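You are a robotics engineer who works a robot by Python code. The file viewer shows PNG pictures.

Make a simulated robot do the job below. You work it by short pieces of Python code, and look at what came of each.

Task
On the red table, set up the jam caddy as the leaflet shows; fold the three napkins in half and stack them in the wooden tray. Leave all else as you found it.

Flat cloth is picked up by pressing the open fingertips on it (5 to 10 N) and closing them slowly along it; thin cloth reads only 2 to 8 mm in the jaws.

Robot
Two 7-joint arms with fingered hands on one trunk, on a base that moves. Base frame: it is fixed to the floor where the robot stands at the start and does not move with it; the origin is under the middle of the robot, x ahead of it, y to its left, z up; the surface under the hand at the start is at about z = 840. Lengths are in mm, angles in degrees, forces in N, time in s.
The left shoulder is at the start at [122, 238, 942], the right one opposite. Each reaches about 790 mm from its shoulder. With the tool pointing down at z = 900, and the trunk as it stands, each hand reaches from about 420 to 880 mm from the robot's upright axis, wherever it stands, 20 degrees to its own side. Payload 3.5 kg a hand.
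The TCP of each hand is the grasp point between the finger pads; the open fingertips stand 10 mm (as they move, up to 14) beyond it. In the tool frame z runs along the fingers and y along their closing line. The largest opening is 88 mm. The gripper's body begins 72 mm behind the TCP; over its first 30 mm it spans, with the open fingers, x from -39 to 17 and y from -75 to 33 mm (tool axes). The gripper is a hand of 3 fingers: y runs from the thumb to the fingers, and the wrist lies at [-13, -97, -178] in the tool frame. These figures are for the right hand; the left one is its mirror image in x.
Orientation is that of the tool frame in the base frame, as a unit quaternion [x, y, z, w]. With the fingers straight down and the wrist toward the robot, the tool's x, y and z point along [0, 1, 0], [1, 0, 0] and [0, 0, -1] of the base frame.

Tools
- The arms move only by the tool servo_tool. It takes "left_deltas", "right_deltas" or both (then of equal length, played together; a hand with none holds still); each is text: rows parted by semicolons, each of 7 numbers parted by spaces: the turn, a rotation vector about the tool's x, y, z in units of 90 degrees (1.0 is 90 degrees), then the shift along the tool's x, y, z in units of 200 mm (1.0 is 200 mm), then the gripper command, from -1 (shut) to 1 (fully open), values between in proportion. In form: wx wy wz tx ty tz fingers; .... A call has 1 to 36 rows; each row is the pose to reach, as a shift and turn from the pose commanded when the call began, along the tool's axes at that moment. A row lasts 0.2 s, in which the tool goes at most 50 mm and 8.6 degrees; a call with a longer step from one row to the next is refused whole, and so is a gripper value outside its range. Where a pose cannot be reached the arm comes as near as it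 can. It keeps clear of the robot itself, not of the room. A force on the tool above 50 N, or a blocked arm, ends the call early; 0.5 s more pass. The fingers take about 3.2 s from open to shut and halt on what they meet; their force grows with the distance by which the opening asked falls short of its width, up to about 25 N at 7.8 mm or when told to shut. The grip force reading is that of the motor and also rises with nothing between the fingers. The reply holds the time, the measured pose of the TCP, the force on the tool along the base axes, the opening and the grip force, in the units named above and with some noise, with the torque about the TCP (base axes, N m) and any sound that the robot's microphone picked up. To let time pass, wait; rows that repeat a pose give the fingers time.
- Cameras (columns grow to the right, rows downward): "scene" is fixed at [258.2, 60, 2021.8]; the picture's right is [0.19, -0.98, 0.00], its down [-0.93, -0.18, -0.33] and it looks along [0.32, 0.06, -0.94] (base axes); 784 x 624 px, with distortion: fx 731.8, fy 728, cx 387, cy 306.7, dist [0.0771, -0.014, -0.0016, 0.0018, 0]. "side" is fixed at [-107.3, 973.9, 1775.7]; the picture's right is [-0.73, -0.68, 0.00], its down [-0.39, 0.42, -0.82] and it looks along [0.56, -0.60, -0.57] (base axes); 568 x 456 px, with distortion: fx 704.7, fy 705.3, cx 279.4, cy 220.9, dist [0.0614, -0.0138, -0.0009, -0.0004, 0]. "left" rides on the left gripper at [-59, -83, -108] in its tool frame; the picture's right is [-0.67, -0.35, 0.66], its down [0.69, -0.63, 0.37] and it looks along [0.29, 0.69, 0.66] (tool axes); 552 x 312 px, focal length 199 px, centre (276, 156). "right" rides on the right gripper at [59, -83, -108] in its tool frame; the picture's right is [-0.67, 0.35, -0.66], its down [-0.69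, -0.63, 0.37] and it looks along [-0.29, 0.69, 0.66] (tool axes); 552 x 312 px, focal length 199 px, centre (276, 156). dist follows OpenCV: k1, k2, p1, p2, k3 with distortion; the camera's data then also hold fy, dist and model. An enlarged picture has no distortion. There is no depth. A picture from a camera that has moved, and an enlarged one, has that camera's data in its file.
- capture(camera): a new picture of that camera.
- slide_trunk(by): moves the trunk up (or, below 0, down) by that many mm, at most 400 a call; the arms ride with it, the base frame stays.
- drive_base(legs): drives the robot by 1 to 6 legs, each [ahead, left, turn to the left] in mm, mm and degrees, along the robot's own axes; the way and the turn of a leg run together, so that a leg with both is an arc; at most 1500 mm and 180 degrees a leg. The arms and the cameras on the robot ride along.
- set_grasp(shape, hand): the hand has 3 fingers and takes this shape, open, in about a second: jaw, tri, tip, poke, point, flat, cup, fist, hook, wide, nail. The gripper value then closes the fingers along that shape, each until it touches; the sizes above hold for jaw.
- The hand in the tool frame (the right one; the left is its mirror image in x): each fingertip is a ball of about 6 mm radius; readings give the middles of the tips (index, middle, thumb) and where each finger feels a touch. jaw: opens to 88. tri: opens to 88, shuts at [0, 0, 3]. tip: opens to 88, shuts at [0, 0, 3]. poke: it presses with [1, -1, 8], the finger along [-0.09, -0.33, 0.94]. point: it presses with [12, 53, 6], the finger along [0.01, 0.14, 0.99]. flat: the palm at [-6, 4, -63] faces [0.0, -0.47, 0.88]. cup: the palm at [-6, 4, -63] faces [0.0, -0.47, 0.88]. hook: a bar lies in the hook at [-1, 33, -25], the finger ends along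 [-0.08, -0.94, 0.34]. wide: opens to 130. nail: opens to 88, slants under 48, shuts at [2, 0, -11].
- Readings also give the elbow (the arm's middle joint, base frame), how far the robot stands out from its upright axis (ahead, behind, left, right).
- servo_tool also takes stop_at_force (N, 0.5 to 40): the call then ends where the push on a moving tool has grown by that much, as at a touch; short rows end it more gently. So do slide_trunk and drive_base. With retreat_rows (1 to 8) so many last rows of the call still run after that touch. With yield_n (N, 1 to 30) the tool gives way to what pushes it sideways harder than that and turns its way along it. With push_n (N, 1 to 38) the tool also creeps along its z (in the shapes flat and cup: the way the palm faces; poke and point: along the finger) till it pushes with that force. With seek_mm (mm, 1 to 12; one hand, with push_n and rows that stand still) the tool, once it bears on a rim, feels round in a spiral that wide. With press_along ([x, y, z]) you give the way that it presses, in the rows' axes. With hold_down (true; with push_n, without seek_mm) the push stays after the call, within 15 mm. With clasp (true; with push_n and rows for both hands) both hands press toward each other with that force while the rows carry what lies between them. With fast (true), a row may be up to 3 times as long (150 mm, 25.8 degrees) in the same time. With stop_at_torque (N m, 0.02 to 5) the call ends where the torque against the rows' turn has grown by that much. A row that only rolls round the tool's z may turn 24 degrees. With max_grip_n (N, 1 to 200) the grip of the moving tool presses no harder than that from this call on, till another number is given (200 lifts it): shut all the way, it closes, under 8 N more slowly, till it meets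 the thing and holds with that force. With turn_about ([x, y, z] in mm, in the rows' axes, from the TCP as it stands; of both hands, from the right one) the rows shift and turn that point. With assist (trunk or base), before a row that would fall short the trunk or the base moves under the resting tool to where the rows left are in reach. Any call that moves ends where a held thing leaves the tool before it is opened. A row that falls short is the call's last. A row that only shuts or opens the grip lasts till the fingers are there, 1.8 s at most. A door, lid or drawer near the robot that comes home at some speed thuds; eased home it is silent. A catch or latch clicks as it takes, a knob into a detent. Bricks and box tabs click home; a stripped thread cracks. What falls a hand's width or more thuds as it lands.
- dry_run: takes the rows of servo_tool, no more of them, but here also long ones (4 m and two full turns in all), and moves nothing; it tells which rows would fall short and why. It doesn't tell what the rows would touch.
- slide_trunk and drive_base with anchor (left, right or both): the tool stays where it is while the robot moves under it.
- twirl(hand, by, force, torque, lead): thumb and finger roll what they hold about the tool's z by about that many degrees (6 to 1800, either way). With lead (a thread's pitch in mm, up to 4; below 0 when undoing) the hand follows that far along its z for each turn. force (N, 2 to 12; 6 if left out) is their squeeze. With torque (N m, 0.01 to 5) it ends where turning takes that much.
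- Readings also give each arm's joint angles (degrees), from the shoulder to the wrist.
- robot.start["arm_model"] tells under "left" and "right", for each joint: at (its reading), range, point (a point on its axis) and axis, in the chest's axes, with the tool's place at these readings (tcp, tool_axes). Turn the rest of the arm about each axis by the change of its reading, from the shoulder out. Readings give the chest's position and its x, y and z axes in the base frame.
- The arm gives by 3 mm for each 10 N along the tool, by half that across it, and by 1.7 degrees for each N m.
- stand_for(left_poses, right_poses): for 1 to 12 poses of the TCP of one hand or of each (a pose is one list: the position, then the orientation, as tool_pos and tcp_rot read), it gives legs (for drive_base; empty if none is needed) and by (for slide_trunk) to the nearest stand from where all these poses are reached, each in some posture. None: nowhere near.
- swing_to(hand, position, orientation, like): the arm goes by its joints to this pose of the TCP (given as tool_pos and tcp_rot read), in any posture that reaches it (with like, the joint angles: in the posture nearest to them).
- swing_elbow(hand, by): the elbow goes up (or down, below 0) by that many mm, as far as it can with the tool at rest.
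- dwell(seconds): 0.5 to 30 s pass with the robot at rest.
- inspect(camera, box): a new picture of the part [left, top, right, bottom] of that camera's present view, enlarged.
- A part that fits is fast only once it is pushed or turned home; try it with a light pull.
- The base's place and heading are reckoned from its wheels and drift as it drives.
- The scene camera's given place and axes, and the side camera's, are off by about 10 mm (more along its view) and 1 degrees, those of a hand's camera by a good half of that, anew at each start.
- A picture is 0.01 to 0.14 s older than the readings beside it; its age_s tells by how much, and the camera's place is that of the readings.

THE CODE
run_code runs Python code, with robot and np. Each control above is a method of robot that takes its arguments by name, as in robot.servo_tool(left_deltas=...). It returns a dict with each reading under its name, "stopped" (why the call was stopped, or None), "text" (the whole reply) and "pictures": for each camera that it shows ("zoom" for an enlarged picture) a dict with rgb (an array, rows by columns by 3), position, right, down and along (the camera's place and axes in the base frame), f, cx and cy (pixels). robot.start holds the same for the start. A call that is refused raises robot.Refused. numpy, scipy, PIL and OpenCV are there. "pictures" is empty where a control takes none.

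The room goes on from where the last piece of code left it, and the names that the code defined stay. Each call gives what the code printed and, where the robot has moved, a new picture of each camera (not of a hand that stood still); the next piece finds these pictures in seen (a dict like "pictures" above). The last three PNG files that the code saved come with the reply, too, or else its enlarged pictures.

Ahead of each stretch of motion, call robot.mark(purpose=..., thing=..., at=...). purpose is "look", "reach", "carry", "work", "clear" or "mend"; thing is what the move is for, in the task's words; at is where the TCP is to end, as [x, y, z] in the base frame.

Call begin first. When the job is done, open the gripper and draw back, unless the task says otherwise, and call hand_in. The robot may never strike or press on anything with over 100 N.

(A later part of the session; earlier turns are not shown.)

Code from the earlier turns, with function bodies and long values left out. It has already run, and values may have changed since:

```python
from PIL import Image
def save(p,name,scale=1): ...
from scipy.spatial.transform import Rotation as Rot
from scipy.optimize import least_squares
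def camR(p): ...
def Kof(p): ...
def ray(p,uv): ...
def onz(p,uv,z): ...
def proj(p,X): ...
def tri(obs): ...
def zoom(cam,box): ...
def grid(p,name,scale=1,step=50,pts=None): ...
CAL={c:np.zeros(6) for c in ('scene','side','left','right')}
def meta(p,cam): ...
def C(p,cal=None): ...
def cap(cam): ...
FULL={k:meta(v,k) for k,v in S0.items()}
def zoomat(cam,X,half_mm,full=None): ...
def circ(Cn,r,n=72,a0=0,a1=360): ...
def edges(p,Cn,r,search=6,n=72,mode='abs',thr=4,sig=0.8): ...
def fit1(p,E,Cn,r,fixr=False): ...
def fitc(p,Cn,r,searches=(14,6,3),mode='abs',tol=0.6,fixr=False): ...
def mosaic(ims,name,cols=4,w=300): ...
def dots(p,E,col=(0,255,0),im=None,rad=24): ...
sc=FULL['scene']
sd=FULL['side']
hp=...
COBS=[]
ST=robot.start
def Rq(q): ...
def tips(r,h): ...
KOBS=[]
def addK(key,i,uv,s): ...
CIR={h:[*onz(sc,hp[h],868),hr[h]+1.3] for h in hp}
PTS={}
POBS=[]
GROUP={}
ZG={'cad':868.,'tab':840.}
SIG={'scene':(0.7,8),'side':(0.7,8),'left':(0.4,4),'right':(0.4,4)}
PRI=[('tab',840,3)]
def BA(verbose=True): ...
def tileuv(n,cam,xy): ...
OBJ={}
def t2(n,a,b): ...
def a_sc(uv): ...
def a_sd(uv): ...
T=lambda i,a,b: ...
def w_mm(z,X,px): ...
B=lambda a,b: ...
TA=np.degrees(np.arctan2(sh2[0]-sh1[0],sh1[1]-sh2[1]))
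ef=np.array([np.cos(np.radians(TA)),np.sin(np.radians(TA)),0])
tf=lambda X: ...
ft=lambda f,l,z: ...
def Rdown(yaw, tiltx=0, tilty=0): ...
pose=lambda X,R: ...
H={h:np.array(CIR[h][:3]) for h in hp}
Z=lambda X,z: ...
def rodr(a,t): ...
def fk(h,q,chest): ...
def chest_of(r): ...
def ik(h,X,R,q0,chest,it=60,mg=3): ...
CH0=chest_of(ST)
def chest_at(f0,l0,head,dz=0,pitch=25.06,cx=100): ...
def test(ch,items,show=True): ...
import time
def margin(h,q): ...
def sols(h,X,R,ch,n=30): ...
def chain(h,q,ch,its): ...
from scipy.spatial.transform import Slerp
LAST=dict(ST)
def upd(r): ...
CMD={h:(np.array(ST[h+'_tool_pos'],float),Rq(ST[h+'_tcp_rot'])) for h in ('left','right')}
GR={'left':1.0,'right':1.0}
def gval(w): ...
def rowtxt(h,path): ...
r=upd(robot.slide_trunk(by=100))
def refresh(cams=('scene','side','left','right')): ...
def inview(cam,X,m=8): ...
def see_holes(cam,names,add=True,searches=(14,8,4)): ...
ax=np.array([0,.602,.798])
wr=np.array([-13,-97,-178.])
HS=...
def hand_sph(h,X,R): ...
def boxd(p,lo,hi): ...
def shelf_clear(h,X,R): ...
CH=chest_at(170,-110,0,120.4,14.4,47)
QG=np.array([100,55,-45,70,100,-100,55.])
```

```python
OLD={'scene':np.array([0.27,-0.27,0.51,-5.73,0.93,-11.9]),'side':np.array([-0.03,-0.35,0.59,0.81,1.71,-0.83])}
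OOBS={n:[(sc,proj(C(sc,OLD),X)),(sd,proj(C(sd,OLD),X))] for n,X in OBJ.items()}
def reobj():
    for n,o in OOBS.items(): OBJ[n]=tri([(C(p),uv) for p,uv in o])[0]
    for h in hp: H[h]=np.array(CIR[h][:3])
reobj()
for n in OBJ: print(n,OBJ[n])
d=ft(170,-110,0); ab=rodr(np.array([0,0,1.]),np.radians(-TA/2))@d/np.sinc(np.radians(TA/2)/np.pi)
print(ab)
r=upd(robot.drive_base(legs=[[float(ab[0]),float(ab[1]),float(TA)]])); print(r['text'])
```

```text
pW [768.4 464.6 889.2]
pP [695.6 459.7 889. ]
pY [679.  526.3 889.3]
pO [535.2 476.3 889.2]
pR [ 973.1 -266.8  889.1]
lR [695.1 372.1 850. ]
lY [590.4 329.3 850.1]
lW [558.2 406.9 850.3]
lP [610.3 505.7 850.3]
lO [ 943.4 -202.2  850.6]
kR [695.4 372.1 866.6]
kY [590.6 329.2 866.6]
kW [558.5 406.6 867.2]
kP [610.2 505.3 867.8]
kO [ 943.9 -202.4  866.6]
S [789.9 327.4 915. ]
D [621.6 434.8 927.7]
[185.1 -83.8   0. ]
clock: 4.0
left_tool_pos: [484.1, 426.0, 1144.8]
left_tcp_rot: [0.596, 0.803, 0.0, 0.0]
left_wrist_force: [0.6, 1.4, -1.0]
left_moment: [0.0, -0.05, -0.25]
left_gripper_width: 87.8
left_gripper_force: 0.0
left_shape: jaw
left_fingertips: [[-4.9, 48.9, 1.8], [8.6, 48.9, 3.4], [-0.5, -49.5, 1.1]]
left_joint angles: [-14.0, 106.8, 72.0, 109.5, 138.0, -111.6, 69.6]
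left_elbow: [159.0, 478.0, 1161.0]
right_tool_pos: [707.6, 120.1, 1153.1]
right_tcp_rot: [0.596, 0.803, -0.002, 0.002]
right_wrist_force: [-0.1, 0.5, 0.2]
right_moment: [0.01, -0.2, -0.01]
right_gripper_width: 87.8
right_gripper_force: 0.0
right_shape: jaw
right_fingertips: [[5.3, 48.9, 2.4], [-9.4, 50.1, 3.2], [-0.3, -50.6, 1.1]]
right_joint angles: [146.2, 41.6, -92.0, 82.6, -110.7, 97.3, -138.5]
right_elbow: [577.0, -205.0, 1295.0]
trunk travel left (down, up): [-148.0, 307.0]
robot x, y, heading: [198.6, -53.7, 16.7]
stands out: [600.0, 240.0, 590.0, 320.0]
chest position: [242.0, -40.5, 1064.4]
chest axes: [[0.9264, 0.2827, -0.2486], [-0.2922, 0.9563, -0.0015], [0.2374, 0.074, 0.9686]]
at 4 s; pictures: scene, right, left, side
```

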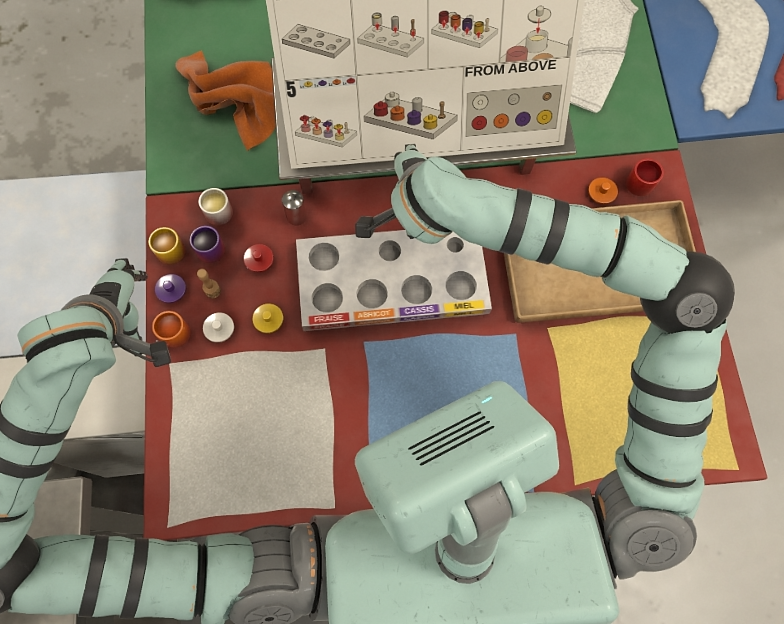

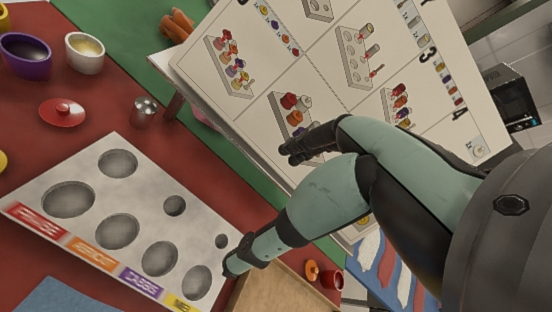

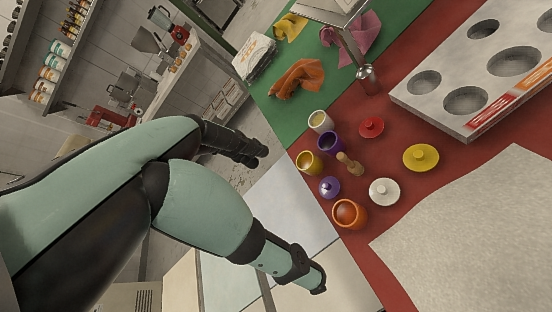

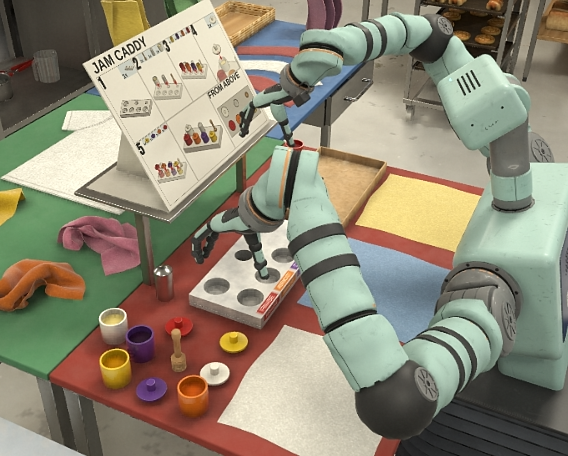

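```python
STAND=1; DR={0:np.zeros(3),1:np.zeros(3)}; PIV=np.array([700.,150,0])
def drT(d):
    R=rodr(np.array([0,0,1.]),np.radians(d[2])); return R,PIV-R@PIV+np.array([d[0],d[1],0])
def meta(p,cam):
    q=dict(p); q['cam']=cam
    if cam in ('left','right'): q['stand']=STAND
    return q
def C(p,cal=None):
    c=(cal or CAL)[p['cam']]; R=camR(p)
    R2=Rot.from_rotvec(np.radians(c[:3])).as_matrix()@R
    o=np.array(p['position'],float)+R.T@c[3:]
    Rd,td=drT(DR[p.get('stand',0)]); R2=R2@Rd.T; o=Rd@o+td
    q=dict(p); q['right'],q['down'],q['along']=R2; q['position']=o
    return q
def W2B(X,R=None):
    Rd,td=drT(DR[STAND]); return (Rd.T@(np.array(X,float)-td), None if R is None else Rd.T@R)
def B2W(X,R=None):
    Rd,td=drT(DR[STAND]); return (Rd@np.array(X,float)+td, None if R is None else Rd@R)
def BA(verbose=True):
    cams=list(CAL); cn=sorted({o[0] for o in COBS}); pn=sorted({o[0] for o in POBS}); gn=sorted({GROUP.get(n,n) for n in cn+pn}|{'tab'}); sn=[s for s in DR if s]
    key=lambda p:(p['cam'],)+tuple(np.round(p['position'],0).tolist())
    vn=sorted({key(o[1]) for o in COBS+POBS if o[1]['cam'] in ('left','right')})
    x0=np.concatenate([CAL[c] for c in cams]+[[CIR[n][0],CIR[n][1],CIR[n][3]] for n in cn]+[PTS[n][:2] for n in pn]+[DR[s] for s in sn]+[np.zeros(6*len(vn))]+[[ZG.get(g,(CIR.get(g) if g in CIR else PTS.get(g,[0,0,840]))[2]) for g in gn]])
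    def cr(p,uv): return ray(p,uv)@camR(p).T
    pk=lambda p:(p['cam'],camR(p),np.array(p['position'],float),p.get('stand',0),key(p))
    co=[(n,pk(p),cr(p,E[::2])) for n,p,E in COBS]
    po=[(n,pk(p),cr(p,uv)[0],s) for n,p,uv,s in POBS]
    ko=[(k[0],pk(k[1]),cr(k[1],k[2])[0],k[3],k[4] if len(k)>4 else 0) for k in KOBS]
    def un(x):
        cal={c:x[6*i:6*i+6] for i,c in enumerate(cams)};k=24
        ci={n:x[k+3*i:k+3*i+3] for i,n in enumerate(cn)};k+=3*len(cn)
        pt={n:x[k+2*i:k+2*i+2] for i,n in enumerate(pn)};k+=2*len(pn)
        dr={n:x[k+3*i:k+3*i+3] for i,n in enumerate(sn)};k+=3*len(sn); dr[0]=np.zeros(3)
        ve={n:x[k+6*i:k+6*i+6] for i,n in enumerate(vn)};k+=6*len(vn)
        return cal,ci,pt,dr,ve,dict(zip(gn,x[k:]))
    def f(x,parts=False):
        cal,ci,pt,dr,ve,zg=un(x); dR={c:Rot.from_rotvec(np.radians(cal[c][:3])).as_matrix() for c in cams}; out=[];lab=[]
        TT={s:drT(d) for s,d in dr.items()}; VR={k:Rot.from_rotvec(np.radians(v[:3])).as_matrix() for k,v in ve.items()}
        def cp(k,usev=True):
            c,R,o,s,kk=k; Rd,td=TT[s]; oo=Rd@(o+R.T@cal[c][3:])+td; RR=dR[c]@R@Rd.T
            if usev and kk in ve: oo=oo+ve[kk][3:]; RR=VR[kk]@RR
            return oo,RR
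        for n,k,v in co:
            oo,RR=cp(k); w=v@RR; z=zg[GROUP.get(n,n)]
            P=oo+w*((z-oo[2])/w[:,2])[:,None]
            out.append((np.linalg.norm(P[:,:2]-ci[n][:2],axis=1)-ci[n][2])/0.3*np.sqrt(3/len(v)));lab.append((n,k[0],0.3/np.sqrt(3)))
        for n,k,v,s in po:
            oo,RR=cp(k); out.append(np.cross(np.r_[pt[n],zg[GROUP.get(n,n)]]-oo,v@RR)/s);lab.append((n,k[0],s))
        for X,k,v,s,st in ko:
            oo,RR=cp(k,False); out.append(np.cross(TT[st][0]@X+TT[st][1]-oo,v@RR)/s);lab.append(('tip',k[0],s))
        if parts: return [(l[0],l[1],round(float(np.linalg.norm(r)*l[2]),2)) for l,r in zip(lab,out)]
        for c in cams: out.append(cal[c]/np.repeat(SIG[c],3))
        for s in sn: out.append(dr[s]/[15,15,2])
        for v in ve.values(): out.append(v/np.repeat([0.1,0.5],3))
        for g,z,s in PRI: out.append([(zg[g]-z)/s])
        return np.concatenate(out)
    s=least_squares(f,x0,x_scale='jac',max_nfev=12)
    cal,ci,pt,dr,ve,zg=un(s.x)
    for c in cams: CAL[c]=cal[c].copy()
    for k in sn: DR[k]=dr[k].copy()
    ZG.update(zg)
    for n in cn: CIR[n]=[ci[n][0],ci[n][1],zg[GROUP.get(n,n)],ci[n][2]]
    for n in pn: PTS[n]=np.r_[pt[n],zg[GROUP.get(n,n)]]
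    reobj()
    if verbose:
        for c in cams: print(c,np.round(CAL[c],2).tolist())
        print('drift',{k:np.round(v,2).tolist() for k,v in DR.items()})
        for n in cn: print(n,np.round(CIR[n],1).tolist(),end='; ')
        print('\nviews',[(k[0][0],np.round(v,2).tolist()) for k,v in ve.items()])
        print([t for t in f(s.x,True) if t[2]>0.5]); print('cost',s.cost)
refresh()
ims=see_holes('left',hp,searches=(24,14,8,4))[0]+see_holes('right',hp,searches=(24,14,8,4))[0]
mosaic(ims,'a.png',cols=4,w=260)
t=time.time();BA();print(time.time()-t)
```

```text
left hW [ 2.6 -1.4  0. ] 26.46 72 True
left hS [ 2.6 -1.7  0. ] 19.51 72 True
left hR [ 2.4 -1.3  0. ] 26.46 72 True
left hO [ 2.3 -1.5  0. ] 26.48 72 True
right hW [ 1.2 -0.8  0. ] 26.45 72 True
right hS [ 1.3 -1.2  0. ] 19.49 71 True
right hD [ 1.3 -1.7  0. ] 14.5 72 True
right hR [ 0.9 -0.7  0. ] 26.46 71 True
right hO [ 0.9 -1.   0. ] 26.45 68 True
right hP [ 0.9 -1.3  0. ] 26.45 71 True
right hY [ 0.9 -1.7  0. ] 26.5 72 True
scene [0.23, -0.25, 0.51, -5.37, 1.48, -12.87]
side [-0.03, -0.32, 0.56, 1.33, 1.73, -2.05]
left [0.31, -0.02, -0.21, 1.4, -3.74, 9.59]
right [-0.07, 0.37, -0.06, 3.88, -1.98, -0.26]
drift {0: [0.0, 0.0, 0.0], 1: [-1.72, 0.86, 0.09]}
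hD [778.9, 40.9, 870.8, 14.4]; hO [662.1, 163.5, 870.8, 26.3]; hP [684.3, 91.1, 870.8, 26.3]; hR [639.8, 236.0, 870.8, 26.4]; hS [745.6, 149.5, 870.8, 19.4]; hW [712.3, 258.2, 870.8, 26.4]; hY [706.4, 18.7, 870.8, 26.3]; 
views [('l', [-0.01, 0.0, 0.02, 0.04, -0.08, 0.06]), ('l', [-0.01, -0.0, 0.01, -0.02, -0.1, 0.0]), ('l', [0.04, -0.0, -0.03, -0.05, 0.0, -0.14]), ('r', [-0.02, -0.0, -0.02, 0.02, 0.13, 0.17]), ('r', [0.02, 0.03, 0.02, -0.13, 0.04, -0.07]), ('r', [0.0, 0.0, -0.01, 0.05, -0.0, -0.15])]
[('tip', 'left', 0.7), ('tip', 'left', 1.28), ('tip', 'right', 1.22), ('tip', 'side', 1.18), ('tip', 'side', 1.18), ('tip', 'side', 1.49), ('tip', 'side', 0.62), ('tip', 'side', 0.59), ('tip', 'scene', 0.85), ('tip', 'scene', 1.68)]
cost 24.854046065555618
1.339303731918335
at 4 s; pictures: a.png
```

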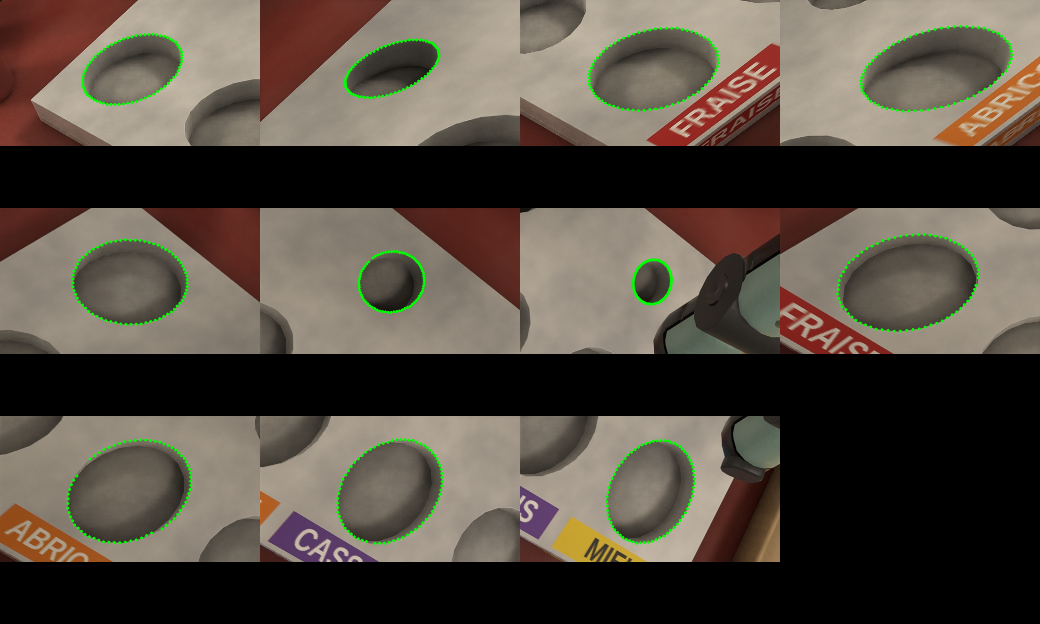

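```python
def cur(h): return B2W(LAST[h+'_tool_pos'],Rq(LAST[h+'_tcp_rot']))
def dense(wps,blend):
    # wps: list of (X,R,g); rounded corners
    P=[np.array(w[0],float) for w in wps]; n=len(wps)
    sl=Slerp(range(n),Rot.from_matrix([w[1] for w in wps])); G=[w[2] for w in wps]
    lin=lambda u:np.array([np.interp(u,range(n),[p[k] for p in P]) for k in range(3)])
    U=np.linspace(0,n-1,200*(n-1)+1); X=lin(U).T
    bl=blend if np.ndim(blend) else [blend]*n
    for i in range(1,n-1):
        la=np.linalg.norm(P[i]-P[i-1]);lb=np.linalg.norm(P[i+1]-P[i])
        if min(la,lb)<1e-3 or bl[i]<=0: continue
        a=min(bl[i]/la,0.5 if i>1 else 0.9);b=min(bl[i]/lb,0.5 if i<n-2 else 0.9)
        m=(U>=i-a)&(U<=i+b); t=np.where(U[m]<i,(U[m]-i+a)/a/2,0.5+(U[m]-i)/b/2)[:,None]
        X[m]=(1-t)**2*lin(i-a)+2*t*(1-t)*P[i]+t**2*lin(i+b)
    return X,sl(U),np.interp(U,range(n),G)
def plan(h,wps,step=42,astep=7.5,blend=30,n=None,ease=(True,True)):
    X0,R0=cur(h); w=[(X0,R0,GR[h])]
    for a in wps: w.append((a[0],w[-1][1] if a[1] is None else a[1],w[-1][2] if len(a)<3 or a[2] is None else a[2]))
    X,R,G=dense(w,blend)
    ds=np.maximum(np.linalg.norm(np.diff(X,axis=0),axis=1)/step,np.degrees((R[:-1].inv()*R[1:]).magnitude())/astep)+1e-9
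    s=np.r_[0,np.cumsum(ds)]; S=s[-1]
    e0=[0.4,0.75] if ease[0] else []; e1=[0.7,0.4,0.2] if ease[1] else []
    if n is None:
        k=max(0,int(np.ceil(S-sum(e0)-sum(e1)))); v=np.array(e0+[1]*k+e1 or [1])
        if S<1.2 and ease[0] and ease[1]: v=np.array([1,1,0.5]) if S>0.3 else np.array([1.,0.5])
    else: v=np.array(e0+[1]*(n-len(e0)-len(e1))+e1)
    t=np.cumsum(v)/v.sum()*S; idx=np.clip(np.searchsorted(s,t-1e-9),0,len(s)-1); idx[-1]=len(s)-1
    return [(X[i],R[i].as_matrix(),float(G[i])) for i in idx]
def rows(h,path,ref=None):
    p0,R0=ref or cur(h); out=[]
    for X,R,g in path:
        w=Rot.from_matrix(R0.T@R).as_rotvec()/(np.pi/2); t=R0.T@(np.array(X)-p0)/200
        out.append(' '.join('%.5f'%v for v in (*w,*t,g)))
    return '; '.join(out)
def brief(r,hs):
    for h in hs:
        X,R=cur(h); print(h,'t',r.get('clock'),'tf',tf(X),'F',r[h+'_wrist_force'],'w',r[h+'_gripper_width'],'gf',r[h+'_gripper_force'],'q',np.round(r[h+'_joint angles']).astype(int).tolist(),'elb',np.round(tf(np.array(r[h+'_elbow']))).tolist())
    if r['stopped']: print('STOPPED',r['stopped'])
    ex=[l for l in r['text'].split('\n') if not any(l.startswith(k) for k in ('clock','left_tool','left_tcp','left_wrist_force','left_moment','left_gripper','left_shape','left_fingertips','left_joint','left_elbow','right_tool','right_tcp','right_wrist_force','right_moment','right_gripper','right_shape','right_fingertips','right_joint','right_elbow','trunk travel','robot x','stands out','chest'))]
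    if ex: print('  >>',' | '.join(ex))
def go(left=None,right=None,quiet=False,**kw):
    ps={h:p for h,p in (('left',left),('right',right)) if p}
    n=max(len(p) for p in ps.values())
    for h in ps: ps[h]=list(ps[h])+[ps[h][-1]]*(n-len(ps[h]))
    r=upd(robot.servo_tool(**{h+'_deltas':rows(h,p) for h,p in ps.items()},**kw))
    for h,p in ps.items(): GR[h]=p[-1][2]
    for c,p in r['pictures'].items(): FULL[c]=meta(p,c)
    if not quiet:
        brief(r,ps)
        for h,p in ps.items():
            X,R=cur(h); print('   err',h,np.round(X-p[-1][0],1),round(np.degrees(Rot.from_matrix(R.T@p[-1][1]).magnitude()),2))
    return r
def dry(left=None,right=None):
    ps={h:p for h,p in (('left',left),('right',right)) if p}
    n=max(len(p) for p in ps.values())
    for h in ps: ps[h]=list(ps[h])+[ps[h][-1]]*(n-len(ps[h]))
    t=robot.dry_run(**{h+'_deltas':rows(h,p) for h,p in ps.items()})['text']
    t=' | '.join(l for l in t.split('\n') if 'fingertips' not in l); print('dry',n,t); return 'every row is in reach' in t
def mark(purpose,thing,X): robot.mark(purpose=purpose,thing=thing,at=[round(float(v),1) for v in W2B(X)[0]])
# scene model: name -> list of (radius,z0,z1) about POS
SHP={**{n:[(25,0,50.5)] for n in ('pW','pP','pY','pO','pR')},**{n:[(26,0,11.5),(8,0,28.5)] for n in ('lW','lP','lY','lO','lR')},'S':[(18,0,76.5)],'D':[(13,0,27),(8,0,89)]}
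POS={n:Z(OBJ[n],840) for n in SHP}
BOX={'shelf':([819,-368,1027],[1060,87,1045]),'leaf':([845,-350,1045],[1060,70,1130]),'leaf2':([875,-350,1130],[1060,70,1400]),'legL':([895,48,840],[916,70,1030]),'legR':([894,-351,840],[916,-329,1030]),'caddy':([635,-236,840],[793,83,870.6]),'trayF':([792,-593,840],[801,-275,872]),'trayN':([608,-593,840],[617,-275,872]),'trayL':([608,-283,840],[801,-275,872]),'trayR':([608,-593,840],[801,-585,872]),'table':([320,-630,800],[1500,350,840])}
def hand_all(h,X,R,g):
    w=(g+1)*44; m=np.array([-1,1,1]) if h=='left' else np.ones(3)
    F=[((5,w/2+6,5),7),((-9,w/2+6,5),7),((6,w/2+9,-14),9),((-11,w/2+9,-14),9),((8,28+w/4,-40),10),((-14,28+w/4,-40),10),((0,-w/2-6,5),7),((0,-w/2-6,-16),9),((0,-28-w/6,-42),13)]
    return [(X+R@(np.array(c,float)*m),r) for c,r in F+HS]
def cyld(p,c,r,z0,z1): return np.hypot(max(0,np.hypot(*(p-c)[:2])-r),max(0,c[2]+z0-p[2],p[2]-c[2]-z1))
def clear(h,path,skip=(),held=None,top=4):
    X0,R0=cur(h); pp=[(X0,R0,GR[h])]+list(path); best={}
    for i in range(1,len(pp)):
      for a in (0.34,0.67,1):
        X=pp[i-1][0]*(1-a)+pp[i][0]*a; R=Slerp([0,1],Rot.from_matrix([pp[i-1][1],pp[i][1]]))(a).as_matrix(); g=pp[i-1][2]*(1-a)+pp[i][2]*a
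        sp=[(c,r,'') for c,r in hand_all(h,X,R,g)]
        if held:
            n,off=held; b=X+R@off
            for r,z0,z1 in SHP[n]: sp+=[(b+[r*np.cos(t),r*np.sin(t),z],0,'*') for t in np.arange(0,6.28,0.52) for z in (z0,z1)]
        for c,r,tag in sp:
            ct=tf(c)
            for n,(lo,hi) in BOX.items():
                if n in skip or n+tag in skip: continue
                d=boxd(ct,np.array(lo),np.array(hi))-r
                if d<best.get(n+tag,(99,))[0]: best[n+tag]=(round(float(d)),i)
            for n in SHP:
                if n in skip or (held and n==held[0]) or np.hypot(*(c-POS[n])[:2])>120: continue
                d=min(cyld(c,POS[n],*s) for s in SHP[n])-r
                if d<best.get(n+tag,(99,))[0]: best[n+tag]=(round(float(d)),i)
    print('clear',h,sorted(best.items(),key=lambda kv:kv[1][0])[:top])
XO={'left':np.array([1.,0.3,0]),'right':np.array([-1.,0.3,0])}
def tcp_for(h,Xc,R,z): return Z(Xc-R@XO[h],z)
Rw=Rdown(15); Xw=tcp_for('left',OBJ['pW'],Rw,884)
pl=plan('left',[(Z(Xw,985)-ef*25,Rw,gval(64)),(Z(Xw,925),Rw)],blend=50)
Rr_=Rdown(15); Xr=tcp_for('right',OBJ['pR'],Rr_,884)
pr=plan('right',[(ft(690,-330,1100),Rdown(8)),(ft(745,-480,1020),Rr_,gval(66))],blend=100)
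clear('left',pl);clear('right',pr);dry(pl,pr)
```

```text
clear left [('pW', (25, 12)), ('pP', (28, 12)), ('shelf', (32, 12)), ('leaf', (58, 12))]
clear right [('shelf', (57, 9)), ('leaf', (79, 8))]
dry 13 left hand would fall short: row 9, 10, 11, 12, 13 (row 9: joint 1, 2 at its end (1 is at the shoulder); short by 20.0 mm and 1.0 degrees; another posture of the arm reaches the last pose; with assist the robot looks for a place from which the rows are in reach) | right hand would fall short: row 10, 11, 12, 13 (row 10: joint 7 at its end (1 is at the shoulder); short by 9.0 mm and 1.0 degrees; another posture of the arm reaches the last pose; with assist the robot looks for a place from which the rows are in reach)
at 4 s; pictures: scene, side
```

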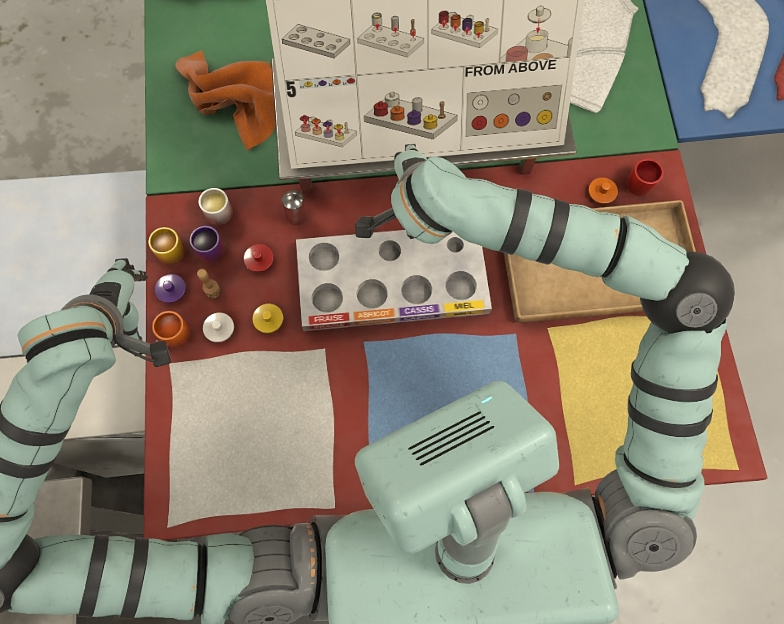

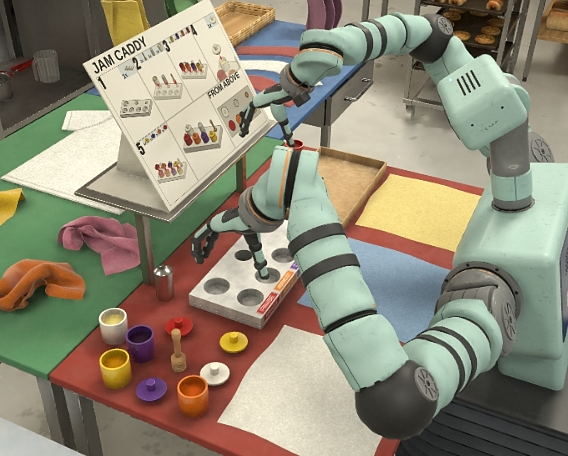

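```python
def chestW():
    c=chest_of(LAST); return B2W(*c)
CH=chestW()
def simswing(h,q0,q1):
    path=[];el=[]
    for a in np.linspace(0,1,15)[1:]:
        p,R,P,A=fk(h,np.array(q0)*(1-a)+np.array(q1)*a,CH); path.append((p,R,1)); el.append(P[3])
    print(np.round([tf(p[0]) for p in path[::2]]).tolist()); print('elb',np.round([tf(e) for e in el[::2]]).tolist())
    clear(h,path)
XL=Z(Xw,975)-ef*15
qL,e,a,elb=ik('left',XL,Rw,[95,70,-60,70,100,-90,65],CH); print(qL,e,tf(elb)); simswing('left',LAST['left_joint angles'],qL)
for X,yaw in ((ft(745,-480,1020),-10),(ft(700,-520,1060),-10)):
    qR,e,a,elb=ik('right',X,Rdown(yaw),[95,70,-60,70,100,-90,65],CH); print(qR,e,tf(elb)); simswing('right',LAST['right_joint angles'],qR)
for yaw in (15,30,45):
    q=LAST['right_joint angles']
    for X in (ft(690,-330,1100),ft(745,-480,1020),Z(OBJ['pR'],930),Z(OBJ['pR'],884)):
        q,e,a,elb=ik('right',X,Rdown(yaw),q,CH); print(yaw,q,round(e,1),tf(elb))
```

```text
[ 92.4  67.6 -60.9  76.9  92.2 -88.1  72.9] 5.712692894303979e-13 [ 501.8  323.  1101.5]
[[594.0, 290.0, 1139.0], [623.0, 330.0, 1111.0], [661.0, 349.0, 1071.0], [705.0, 342.0, 1028.0], [752.0, 314.0, 992.0], [797.0, 273.0, 970.0], [837.0, 233.0, 967.0]]
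elb [[288.0, 416.0, 1146.0], [296.0, 424.0, 1114.0], [319.0, 425.0, 1084.0], [355.0, 417.0, 1062.0], [400.0, 401.0, 1053.0], [445.0, 375.0, 1060.0], [486.0, 342.0, 1084.0]]
clear left [('D', (44, 12)), ('shelf', (48, 14)), ('pY', (62, 11)), ('pW', (62, 13))]
[ 90.   91.7 -57.8 102.2 104.6 -87.9  71.7] 3.2155493553843715e-13 [ 401.3 -611.7 1139.1]
[[693.0, -62.0, 1149.0], [682.0, -21.0, 1196.0], [724.0, -48.0, 1281.0], [807.0, -151.0, 1318.0], [871.0, -285.0, 1267.0], [867.0, -397.0, 1159.0], [796.0, -462.0, 1056.0]]
elb [[499.0, -386.0, 1282.0], [509.0, -430.0, 1252.0], [509.0, -472.0, 1222.0], [499.0, -512.0, 1194.0], [479.0, -547.0, 1169.0], [452.0, -578.0, 1151.0], [419.0, -602.0, 1141.0]]
clear right [('leaf2', (-9, 10)), ('leaf', (33, 12)), ('shelf', (74, 13))]
[ 89.9 102.4 -54.3 104.6 113.6 -89.4  65.5] 3.457650183405701e-13 [ 349.  -625.  1158.1]
[[693.0, -65.0, 1153.0], [681.0, -32.0, 1210.0], [724.0, -75.0, 1305.0], [803.0, -197.0, 1346.0], [856.0, -343.0, 1295.0], [839.0, -454.0, 1188.0], [756.0, -509.0, 1091.0]]
elb [[498.0, -390.0, 1282.0], [504.0, -441.0, 1252.0], [499.0, -489.0, 1222.0], [480.0, -533.0, 1195.0], [451.0, -570.0, 1174.0], [414.0, -599.0, 1160.0], [371.0, -619.0, 1156.0]]
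clear right [('leaf2', (-7, 10)), ('leaf', (84, 1))]
15 [ 128.6   86.6  -84.6  111.  -107.1   84.3 -164.1] 0.0 [ 413.4 -576.2 1213.3]
15 [ 114.8   95.6  -91.2   96.2  -95.7   66.3 -169. ] 10.4 [ 384.4 -608.2 1174.4]
15 [  92.8   73.4  -75.9   54.6  -88.7   63.6 -169. ] 25.0 [ 481.9 -564.2 1105.8]
15 [  86.    72.   -72.2   55.6  -89.5   58.6 -169. ] 24.1 [ 481.7 -567.  1081.1]
30 [ 127.9   87.8  -85.8  107.4  -95.    77.9 -169. ] 7.5 [ 409.6 -580.3 1209.8]
30 [ 102.    93.   -76.1   87.7  -87.    72.  -169. ] 24.6 [ 398.6 -608.  1156.7]
30 [  96.1   55.4  -70.8   11.6  -84.2   85.1 -169. ] 49.5 [ 540.7 -491.2 1090.7]
30 [  90.6   54.8  -67.6   13.5  -82.5   79.9 -169. ] 49.5 [ 538.4 -496.5 1066.1]
45 [ 116.4   85.9  -72.8  101.1  -88.9   81.9 -169. ] 19.4 [ 425.2 -581.2 1189.3]
45 [  92.4   86.2  -61.8   75.   -86.5   85.3 -169. ] 39.1 [ 427.9 -599.1 1133.5]
45 [ 100.3   48.5  -74.9    5.   -85.4   99.9 -169. ] 85.6 [ 557.5 -454.6 1097.1]
45 [  96.    46.1  -76.     5.   -81.1   96.9 -169. ] 95.6 [ 560.5 -449.7 1072. ]
at 4 s; pictures: none, as the robot has not moved
```

```python
for y1,y2 in ((-25,10),(-40,25),(-55,0)):
    q=LAST['right_joint angles']
    for n,X,yaw in (('via',ft(690,-330,1100),y1/2),('wait',ft(745,-480,1020),y1),('pRup',Z(OBJ['pR'],930),y1),('pR',Z(OBJ['pR'],884),y1),('mid',ft(690,-300,950),(y1+y2)/2),('hRup',Z(H['hR'],950),y2),('hR',Z(H['hR'],890),y2)):
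        q,e,a,elb=ik('right',X,Rdown(yaw),q,CH); print(n,yaw,q,round(e,1),tf(elb))
    print()
for h,q0,s in (('right',LAST['right_joint angles'],-1),('right',QG,-1),('left',QG,1)):
    q=q0
    for f_,z_ in ((650,850),(650,1000),(520,1000),(450,850),(380,850),(330,850)):
        q,e,a,elb=ik(h,ft(174+f_,-110+s*105,z_),Rdown(0),q,CH); print(h,f_,z_,q,round(e,1),tf(elb))
    print()
```

```text
via -12.5 [ 136.3   80.8  -91.9  112.6 -122.   100.1 -138.6] 0.0 [ 426.8 -552.4 1236.9]
wait -25 [ 120.6   91.   -95.2  103.5 -127.5   86.7 -139.7] 0.0 [ 403.6 -594.6 1186.5]
pRup -25 [ 108.8   74.7 -102.    71.  -114.1   61.9 -144.9] 0.0 [ 478.9 -555.5 1150.6]
pR -25 [ 104.2   73.3 -102.8   71.4 -115.5   56.1 -139. ] 0.0 [ 484.7 -555.6 1132.8]
mid -7.5 [ 121.7   76.3  -99.   124.9 -134.7   82.1 -115.2] 0.0 [ 464.6 -548.3 1195.3]
hRup 10 [ 134.7   18.6  -99.6   85.1 -117.3   74.3 -110.3] 0.0 [ 532.6 -259.1 1217.6]
hR 10 [ 131.3   14.8 -105.    85.8 -120.7   68.5 -101.6] 0.0 [ 539.7 -246.  1192.9]

via -20.0 [ 138.7   78.5  -94.7  112.  -124.4  104.6 -133. ] 0.0 [ 431.1 -542.8 1245.3]
wait -40 [ 125.6   86.7 -101.1  102.3 -133.    96.6 -127.9] 0.0 [ 419.4 -580.3 1198.6]
pRup -40 [ 111.2   71.1 -105.1   69.7 -121.3   71.2 -130.6] 0.0 [ 491.8 -540.5 1155.3]
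pR -40 [ 106.4   69.7 -105.5   70.1 -122.6   66.2 -124.8] 0.0 [ 497.8 -540.8 1136.2]
mid -7.5 [ 121.8   76.3  -99.1  124.9 -134.6   82.1 -115.2] 0.0 [ 464.6 -548.2 1195.5]
hRup 25 [ 132.4   22.8  -98.6   88.1 -115.1   64.1 -120.5] 0.0 [ 540.9 -282.9 1213.9]
hR 25 [ 129.3   19.2 -104.3   88.8 -120.1   58.1 -111.1] 0.0 [ 548.  -269.7 1190.6]

via -27.5 [ 141.1   76.   -97.7  110.9 -126.1  108.9 -127.8] 0.0 [ 435.2 -531.9 1254.2]
wait -55 [ 130.4   81.3 -107.9   98.9 -134.8  105.3 -117.9] 0.0 [ 436.4 -561.  1213.3]
pRup -55 [ 113.1   66.1 -108.7   65.2 -124.    80.9 -120.8] 0.0 [ 508.4 -519.6 1157.9]
pR -55 [ 108.2   64.8 -108.7   65.6 -124.8   76.3 -115.2] 0.0 [ 514.4 -520.1 1137.4]
mid -27.5 [ 128.2   68.8 -105.5  122.1 -135.3   94.3  -99.6] 0.0 [ 483.3 -514.3 1217. ]
hRup 0 [ 136.1   15.3 -100.4   81.8 -116.9   80.9 -105.2] 0.0 [ 526.1 -241.7 1218.2]
hR 0 [ 132.4   11.7 -105.3   82.5 -119.6   75.4  -97.1] 0.0 [ 533.7 -229.5 1191.8]

right 650 850 [ 114.2   46.1 -108.4   86.4 -126.7   57.  -115.4] 0.0 [ 558.5 -427.7 1146.6]
right 650 1000 [ 127.    51.2 -102.4   83.7 -113.2   70.1 -135.8] 0.0 [ 531.1 -434.7 1213.3]
right 520 1000 [ 130.7   64.   -97.6  117.3 -124.8   82.2 -118.6] 0.0 [ 492.2 -489.7 1231.4]
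right 450 850 [ 119.7   56.7 -110.2  134.5 -153.2   81.7  -87.4] 0.0 [ 530.4 -471.3 1180.1]
right 380 850 [ 127.6   51.8 -116.9  141.  -157.4   87.3  -72.5] 46.0 [ 530.4 -440.7 1210.2]
right 330 850 [ 136.1   46.  -121.7  141.  -158.    88.9  -58.8] 112.6 [ 522.8 -403.2 1244.1]

right 650 850 [ 83.7  43.2 -60.8  86.2  73.3 -89.1  87.7] 0.0 [ 552.7 -455.5 1013.9]
right 650 1000 [102.6  48.3 -62.8  83.5  94.5 -98.7  87.5] 0.0 [ 557.2 -450.3 1114. ]
right 520 1000 [113.4  63.3 -75.9 117.2 103.5 -99.2 112. ] 0.0 [ 514.8 -502.8 1172.9]
right 450 850 [  93.    58.8  -80.7  134.7   80.  -104.2  133.5] 0.0 [ 529.6 -510.6 1077.7]
right 380 850 [  98.    57.3  -87.3  141.    84.4 -113.9  152.8] 41.5 [ 536.4 -498.2 1094.1]
right 330 850 [ 108.    54.4  -97.4  141.    87.1 -116.6  169. ] 98.1 [ 544.5 -473.1 1130.8]

left 650 850 [ 83.6  43.4 -60.7  86.3  73.3 -89.   87.6] 0.0 [ 552.3  235.2 1014. ]
left 650 1000 [102.5  48.5 -62.8  83.6  94.5 -98.7  87.4] 0.0 [ 556.8  230.1 1114. ]
left 520 1000 [113.2  63.5 -75.8 117.3 103.5 -99.1 111.8] 0.0 [ 514.1  282.6 1172.6]
left 450 850 [  92.7   59.1  -80.5  134.8   79.9 -104.2  133.3] 0.0 [ 528.7  290.6 1077.5]
left 380 850 [  97.6   57.7  -87.   141.    84.3 -113.9  152.5] 42.4 [ 535.3  278.8 1093.2]
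left 330 850 [ 107.5   54.9  -97.2  141.    87.  -116.8  169. ] 99.6 [ 543.3  254.6 1129.5]
at 4 s; pictures: none, as the robot has not moved
```

```python
Rr_=Rdown(-30); Xr=tcp_for('right',OBJ['pR'],Rr_,884)
XWAIT=Z(Xr,985)-Rr_[:,1]*35
pr=plan('right',[(ft(700,-330,1110),Rdown(-15)),(XWAIT,Rr_,gval(66))],blend=120)
clear('right',pr)
if dry(right=pr):
    mark('reach','red jam pot',XWAIT); go(right=pr)
    XL=Z(Xw,1000)-ef*15
    qL,e,a,elb=ik('left',XL,Rw,qL,CH)
    mark('reach','white pot',XL)
    Xb,Rb=W2B(XL,Rw)
    r=upd(robot.swing_to(hand='left',position=Xb.tolist(),orientation=Rot.from_matrix(Rb).as_quat().tolist(),like=qL.tolist())); brief(r,['left']); print(cur('left')[0]-XL, LAST['chest position'])
```

```text
clear right [('shelf', (43, 9)), ('leaf', (61, 9)), ('pR', (82, 15)), ('leaf2', (89, 9))]
dry 15 every row is in reach
right t 8.1 tf [ 821.6 -522.   985.9] F [1.1, 1.2, 0.6] w 66.6 gf 0.0 q [119, 80, -104, 82, -120, 74, -140] elb [452.0, -567.0, 1184.0]
  >> right joints allow a turn about the tool's z of: [80.0, -20.0]
   err right [-0.5 -1.2  0.9] 0.24
left t 11.9 tf [ 855.5  217.6 1000.5] F [1.5, 1.2, -0.4] w 87.8 gf 0.1 q [94, 68, -58, 77, 95, -93, 73] elb [503.0, 322.0, 1110.0]
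[-0.   0.2  0.5] [243.3, -41.9, 1065.0]
at 12 s; pictures: scene, right, left, side
```

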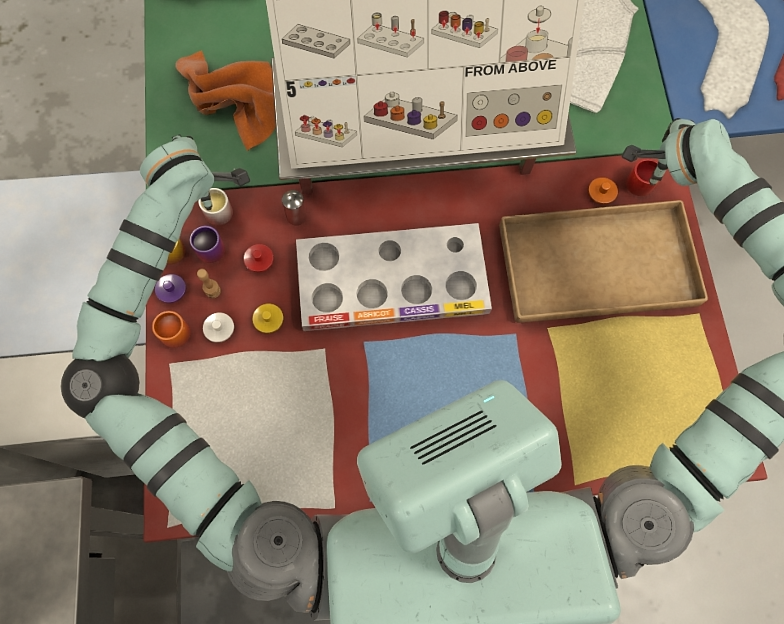

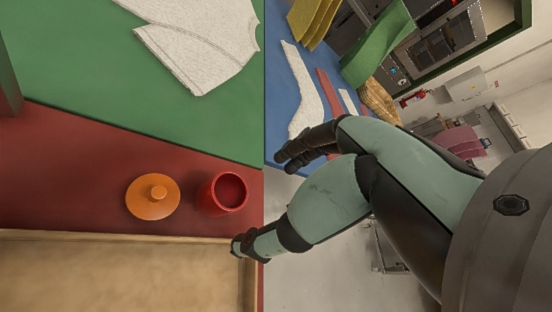

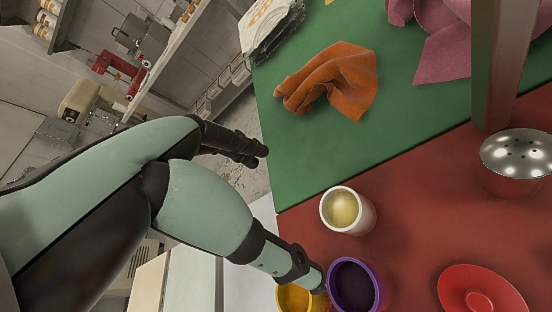

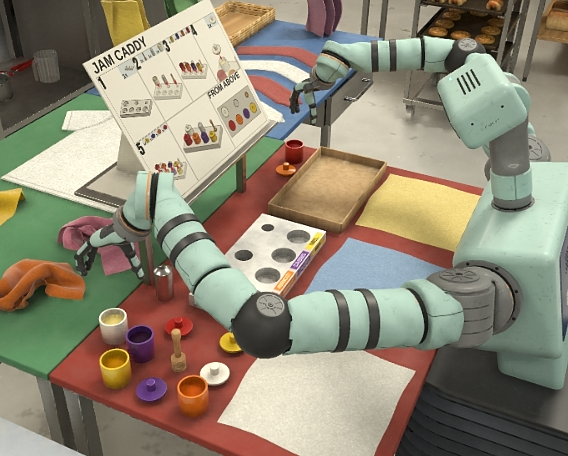

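```python
refresh()
print(LAST['right_fingertips'])
def ov(cam,circles,half=40,at=None):
    z=zoomat(cam,np.array(circles[0][0]) if at is None else at,half); im=z['rgb'].copy()
    for X,r in circles: dots(z,proj(C(z),circ(X,r,36)),im=im,rad=16)
    return im,z
a=[ov('left',[(OBJ['pW'],24.8)])[0],ov('left',[(OBJ['pP'],24.8)])[0],ov('right',[(OBJ['pR'],24.8)])[0],ov('right',[(OBJ['lO'],25.8),(OBJ['kO'],7)])[0]]
Image.fromarray(np.vstack([np.hstack(a[:2]),np.hstack(a[2:])])).save('a.png')
for n in OBJ: print(n,OBJ[n],end='; ')
```

```text
[[5.2, 39.1, 2.9], [-9.0, 38.5, 3.0], [-0.4, -40.0, 3.0]]
pW [767.8 464.7 890.7]; pP [695.1 459.7 890.3]; pY [678.5 526.1 890.6]; pO [535.1 476.  890.2]; pR [ 973.4 -265.1  890.6]; lR [694.9 372.2 851.3]; lY [590.4 329.4 851.2]; lW [558.2 406.7 851.4]; lP [610.  505.4 851.5]; lO [ 943.7 -200.6  852.1]; kR [695.2 372.2 868. ]; kY [590.6 329.2 867.7]; kW [558.4 406.4 868.3]; kP [609.9 505.  869. ]; kO [ 944.1 -200.8  868. ]; S [789.4 327.7 916.4]; D [621.2 434.7 928.8];
at 12 s; pictures: a.png
```

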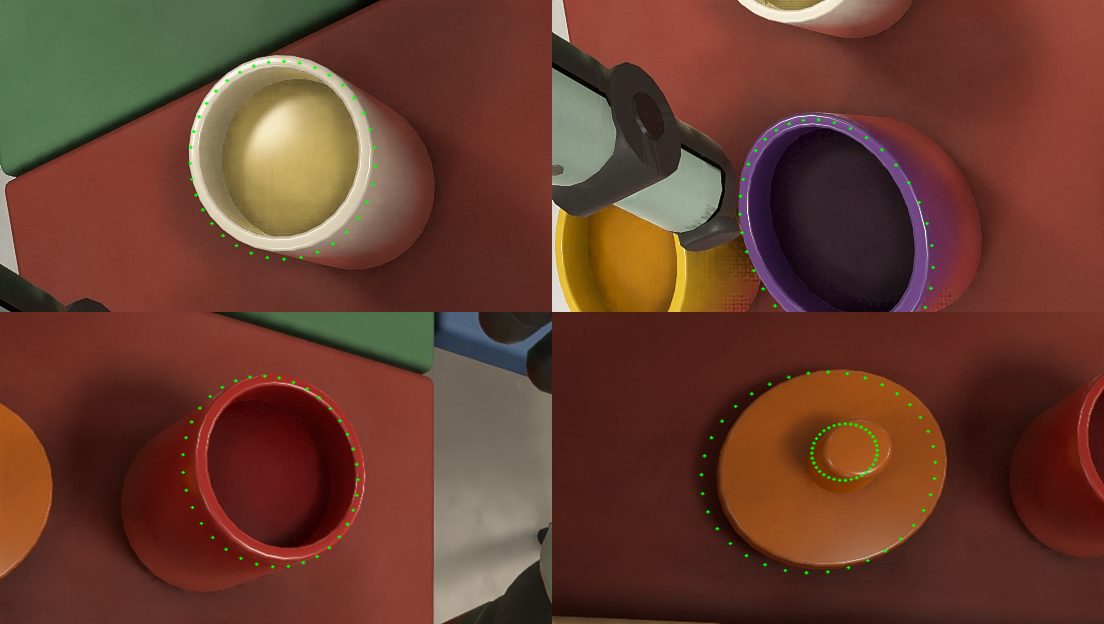

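```python
def bbfit(z,X,r,bb,fixr=False):
    q=C(z)
    def f(x):
        P=proj(q,circ([x[0],x[1],X[2]],r if fixr else x[2],180)); v=np.array([P[:,0].min(),P[:,0].max(),P[:,1].min(),P[:,1].max()])
        return np.array([a-b for a,b in zip(v,bb) if b is not None])
    s=least_squares(f,[X[0],X[1],r],diff_step=1e-4); Cn=np.array([s.x[0],s.x[1],X[2]])
    print('fit',Cn-X,'r',round(s.x[2],2),'res',s.fun); return Cn,proj(q,Cn)
for n,o in OOBS.items():
    PTS[n]=OBJ[n].copy()
    for p,uv in o: POBS.append((n,p,uv,0.35))
def reobj():
    for n in OOBS: OBJ[n]=PTS[n].copy()
    for h in hp: H[h]=np.array(CIR[h][:3])
for cam,n,r_,bb,at in (('left','pW',24.8,(191,372,55,251),'pW'),('right','pR',24.8,(196,365,63,247),'pR'),('right','lO',25.8,(167,395,58,254),'lO'),('right','kO',7,(271,338,108,164),'lO')):
    z=zoomat(cam,OBJ[at],40); Cn,uv=bbfit(z,OBJ[n],r_,bb); POBS.append((n,z,uv,0.4))
BA()
for n in OBJ: print(n,OBJ[n],end='; ')
print(LAST['robot x, y, heading'])
```

```text
fit [1.8 0.1 0. ] r 24.55 res [-0.9  0.7  0.8 -0.7]
fit [ 2.4 -2.1  0. ] r 24.26 res [ 0.3 -0.3 -0.3  0.3]
fit [ 2.4 -2.3  0. ] r 25.6 res [ 0.3 -0.4 -0.4  0.4]
fit [ 2.1 -1.8  0. ] r 7.17 res [ 0.6 -0.6 -0.7  0.7]
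scene [0.12, -0.35, 0.52, -6.87, 3.44, -15.37]
side [-0.04, -0.28, 0.54, 1.91, 1.84, -5.03]
left [0.29, 0.01, -0.19, 1.52, -3.64, 9.65]
right [-0.08, 0.28, -0.06, 3.74, -1.88, -0.12]
drift {0: [0.0, 0.0, 0.0], 1: [-1.84, 0.97, 0.12]}
hD [780.3, 40.2, 869.9, 14.5]; hO [663.1, 163.2, 869.9, 26.4]; hP [685.4, 90.6, 869.9, 26.4]; hR [640.8, 235.8, 869.9, 26.4]; hS [746.9, 149.2, 869.9, 19.5]; hW [713.5, 258.1, 869.9, 26.4]; hY [707.6, 17.9, 869.9, 26.4]; 
views [('l', [0.0, -0.01, 0.01, 0.04, -0.08, -0.0]), ('l', [-0.01, 0.0, 0.01, -0.06, -0.08, 0.01]), ('l', [0.02, 0.01, -0.02, 0.06, -0.01, -0.11]), ('l', [0.02, -0.01, -0.0, -0.13, -0.05, -0.05]), ('r', [-0.01, -0.0, -0.03, 0.1, 0.03, 0.11]), ('r', [0.02, 0.03, 0.02, -0.16, -0.01, 0.02]), ('r', [-0.01, -0.05, -0.0, 0.19, -0.07, -0.02]), ('r', [0.01, 0.04, -0.01, -0.12, 0.13, -0.09])]
[('tip', 'left', 0.66), ('tip', 'left', 1.36), ('tip', 'right', 0.51), ('tip', 'right', 1.15), ('tip', 'side', 0.95), ('tip', 'side', 1.24), ('tip', 'side', 1.94), ('tip', 'side', 0.67), ('tip', 'side', 0.7), ('tip', 'scene', 0.66), ('tip', 'scene', 1.92)]
cost 26.720008064520954
pW [769.2 465.2 889.8]; pP [696.2 460.1 889.4]; pY [679.5 526.7 889.7]; pO [535.6 476.4 889.2]; pR [ 976.3 -267.4  889.2]; lR [696.  372.4 850.3]; lY [591.2 329.4 850.2]; lW [558.9 407.  850.3]; lP [610.9 505.9 850.4]; lO [ 946.5 -202.7  850.5]; kR [696.3 372.4 867. ]; kY [591.4 329.3 866.8]; kW [559.1 406.7 867.3]; kP [610.7 505.6 867.9]; kO [ 946.6 -202.6  866.8]; S [790.7 327.9 915.7]; D [621.9 435.1 928.1]; [198.4, -53.7, 16.7]
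at 12 s; pictures: 172_zoom.png, 173_zoom.png, 174_zoom.png
```

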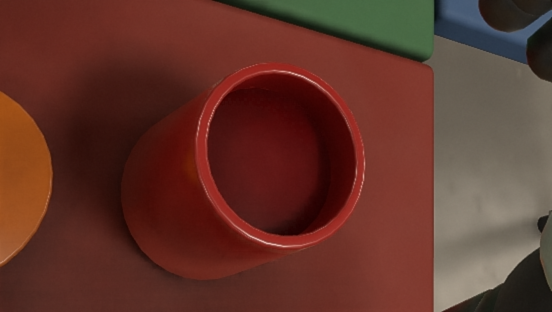

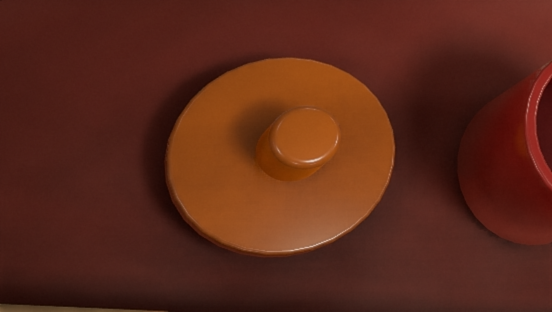

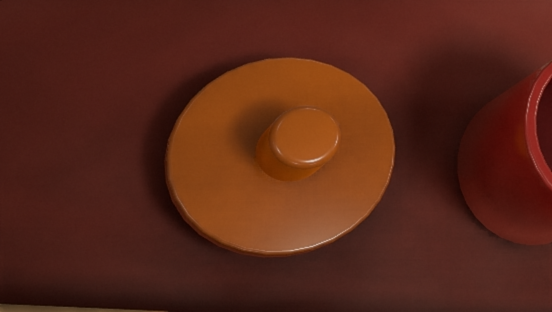

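```python
POS={n:Z(OBJ[n],839.6) for n in SHP}
Xw=tcp_for('left',OBJ['pW'],Rw,880.5)
p=plan('left',[(Z(Xw,935),Rw,gval(64)),(Xw,Rw)],blend=25,step=30)
clear('left',p)
mark('reach','white pot',Xw)
if dry(p):
    go(p)
    print(LAST['left_fingertips'])
    refresh(['left','side'])
    a=ov('left',[(OBJ['pW'],24.6)],half=45)[0]; b=ov('side',[(OBJ['pW'],24.6)],half=70)[0]
    Image.fromarray(np.hstack([np.pad(a,((0,141),(0,0),(0,0))),b])).save('a.png')
```

```text
clear left [('pW', (6, 7)), ('pP', (11, 7)), ('table', (28, 7)), ('shelf', (31, 4))]
dry 7 every row is in reach
left t 13.7 tf [871.9 218.  879.5] F [0.2, 0.2, 0.7] w 64.8 gf 0.1 q [82, 63, -60, 75, 81, -78, 72] elb [509.0, 318.0, 1054.0]
  >> left joints allow a turn about the tool's z of: [70.0, -80.0]
   err left [-0.1  0.6 -1. ] 0.26
[[-4.9, 37.1, 4.0], [8.8, 37.9, 3.7], [-0.3, -37.4, 3.3]]
at 14 s; pictures: scene, left, side, a.png
```

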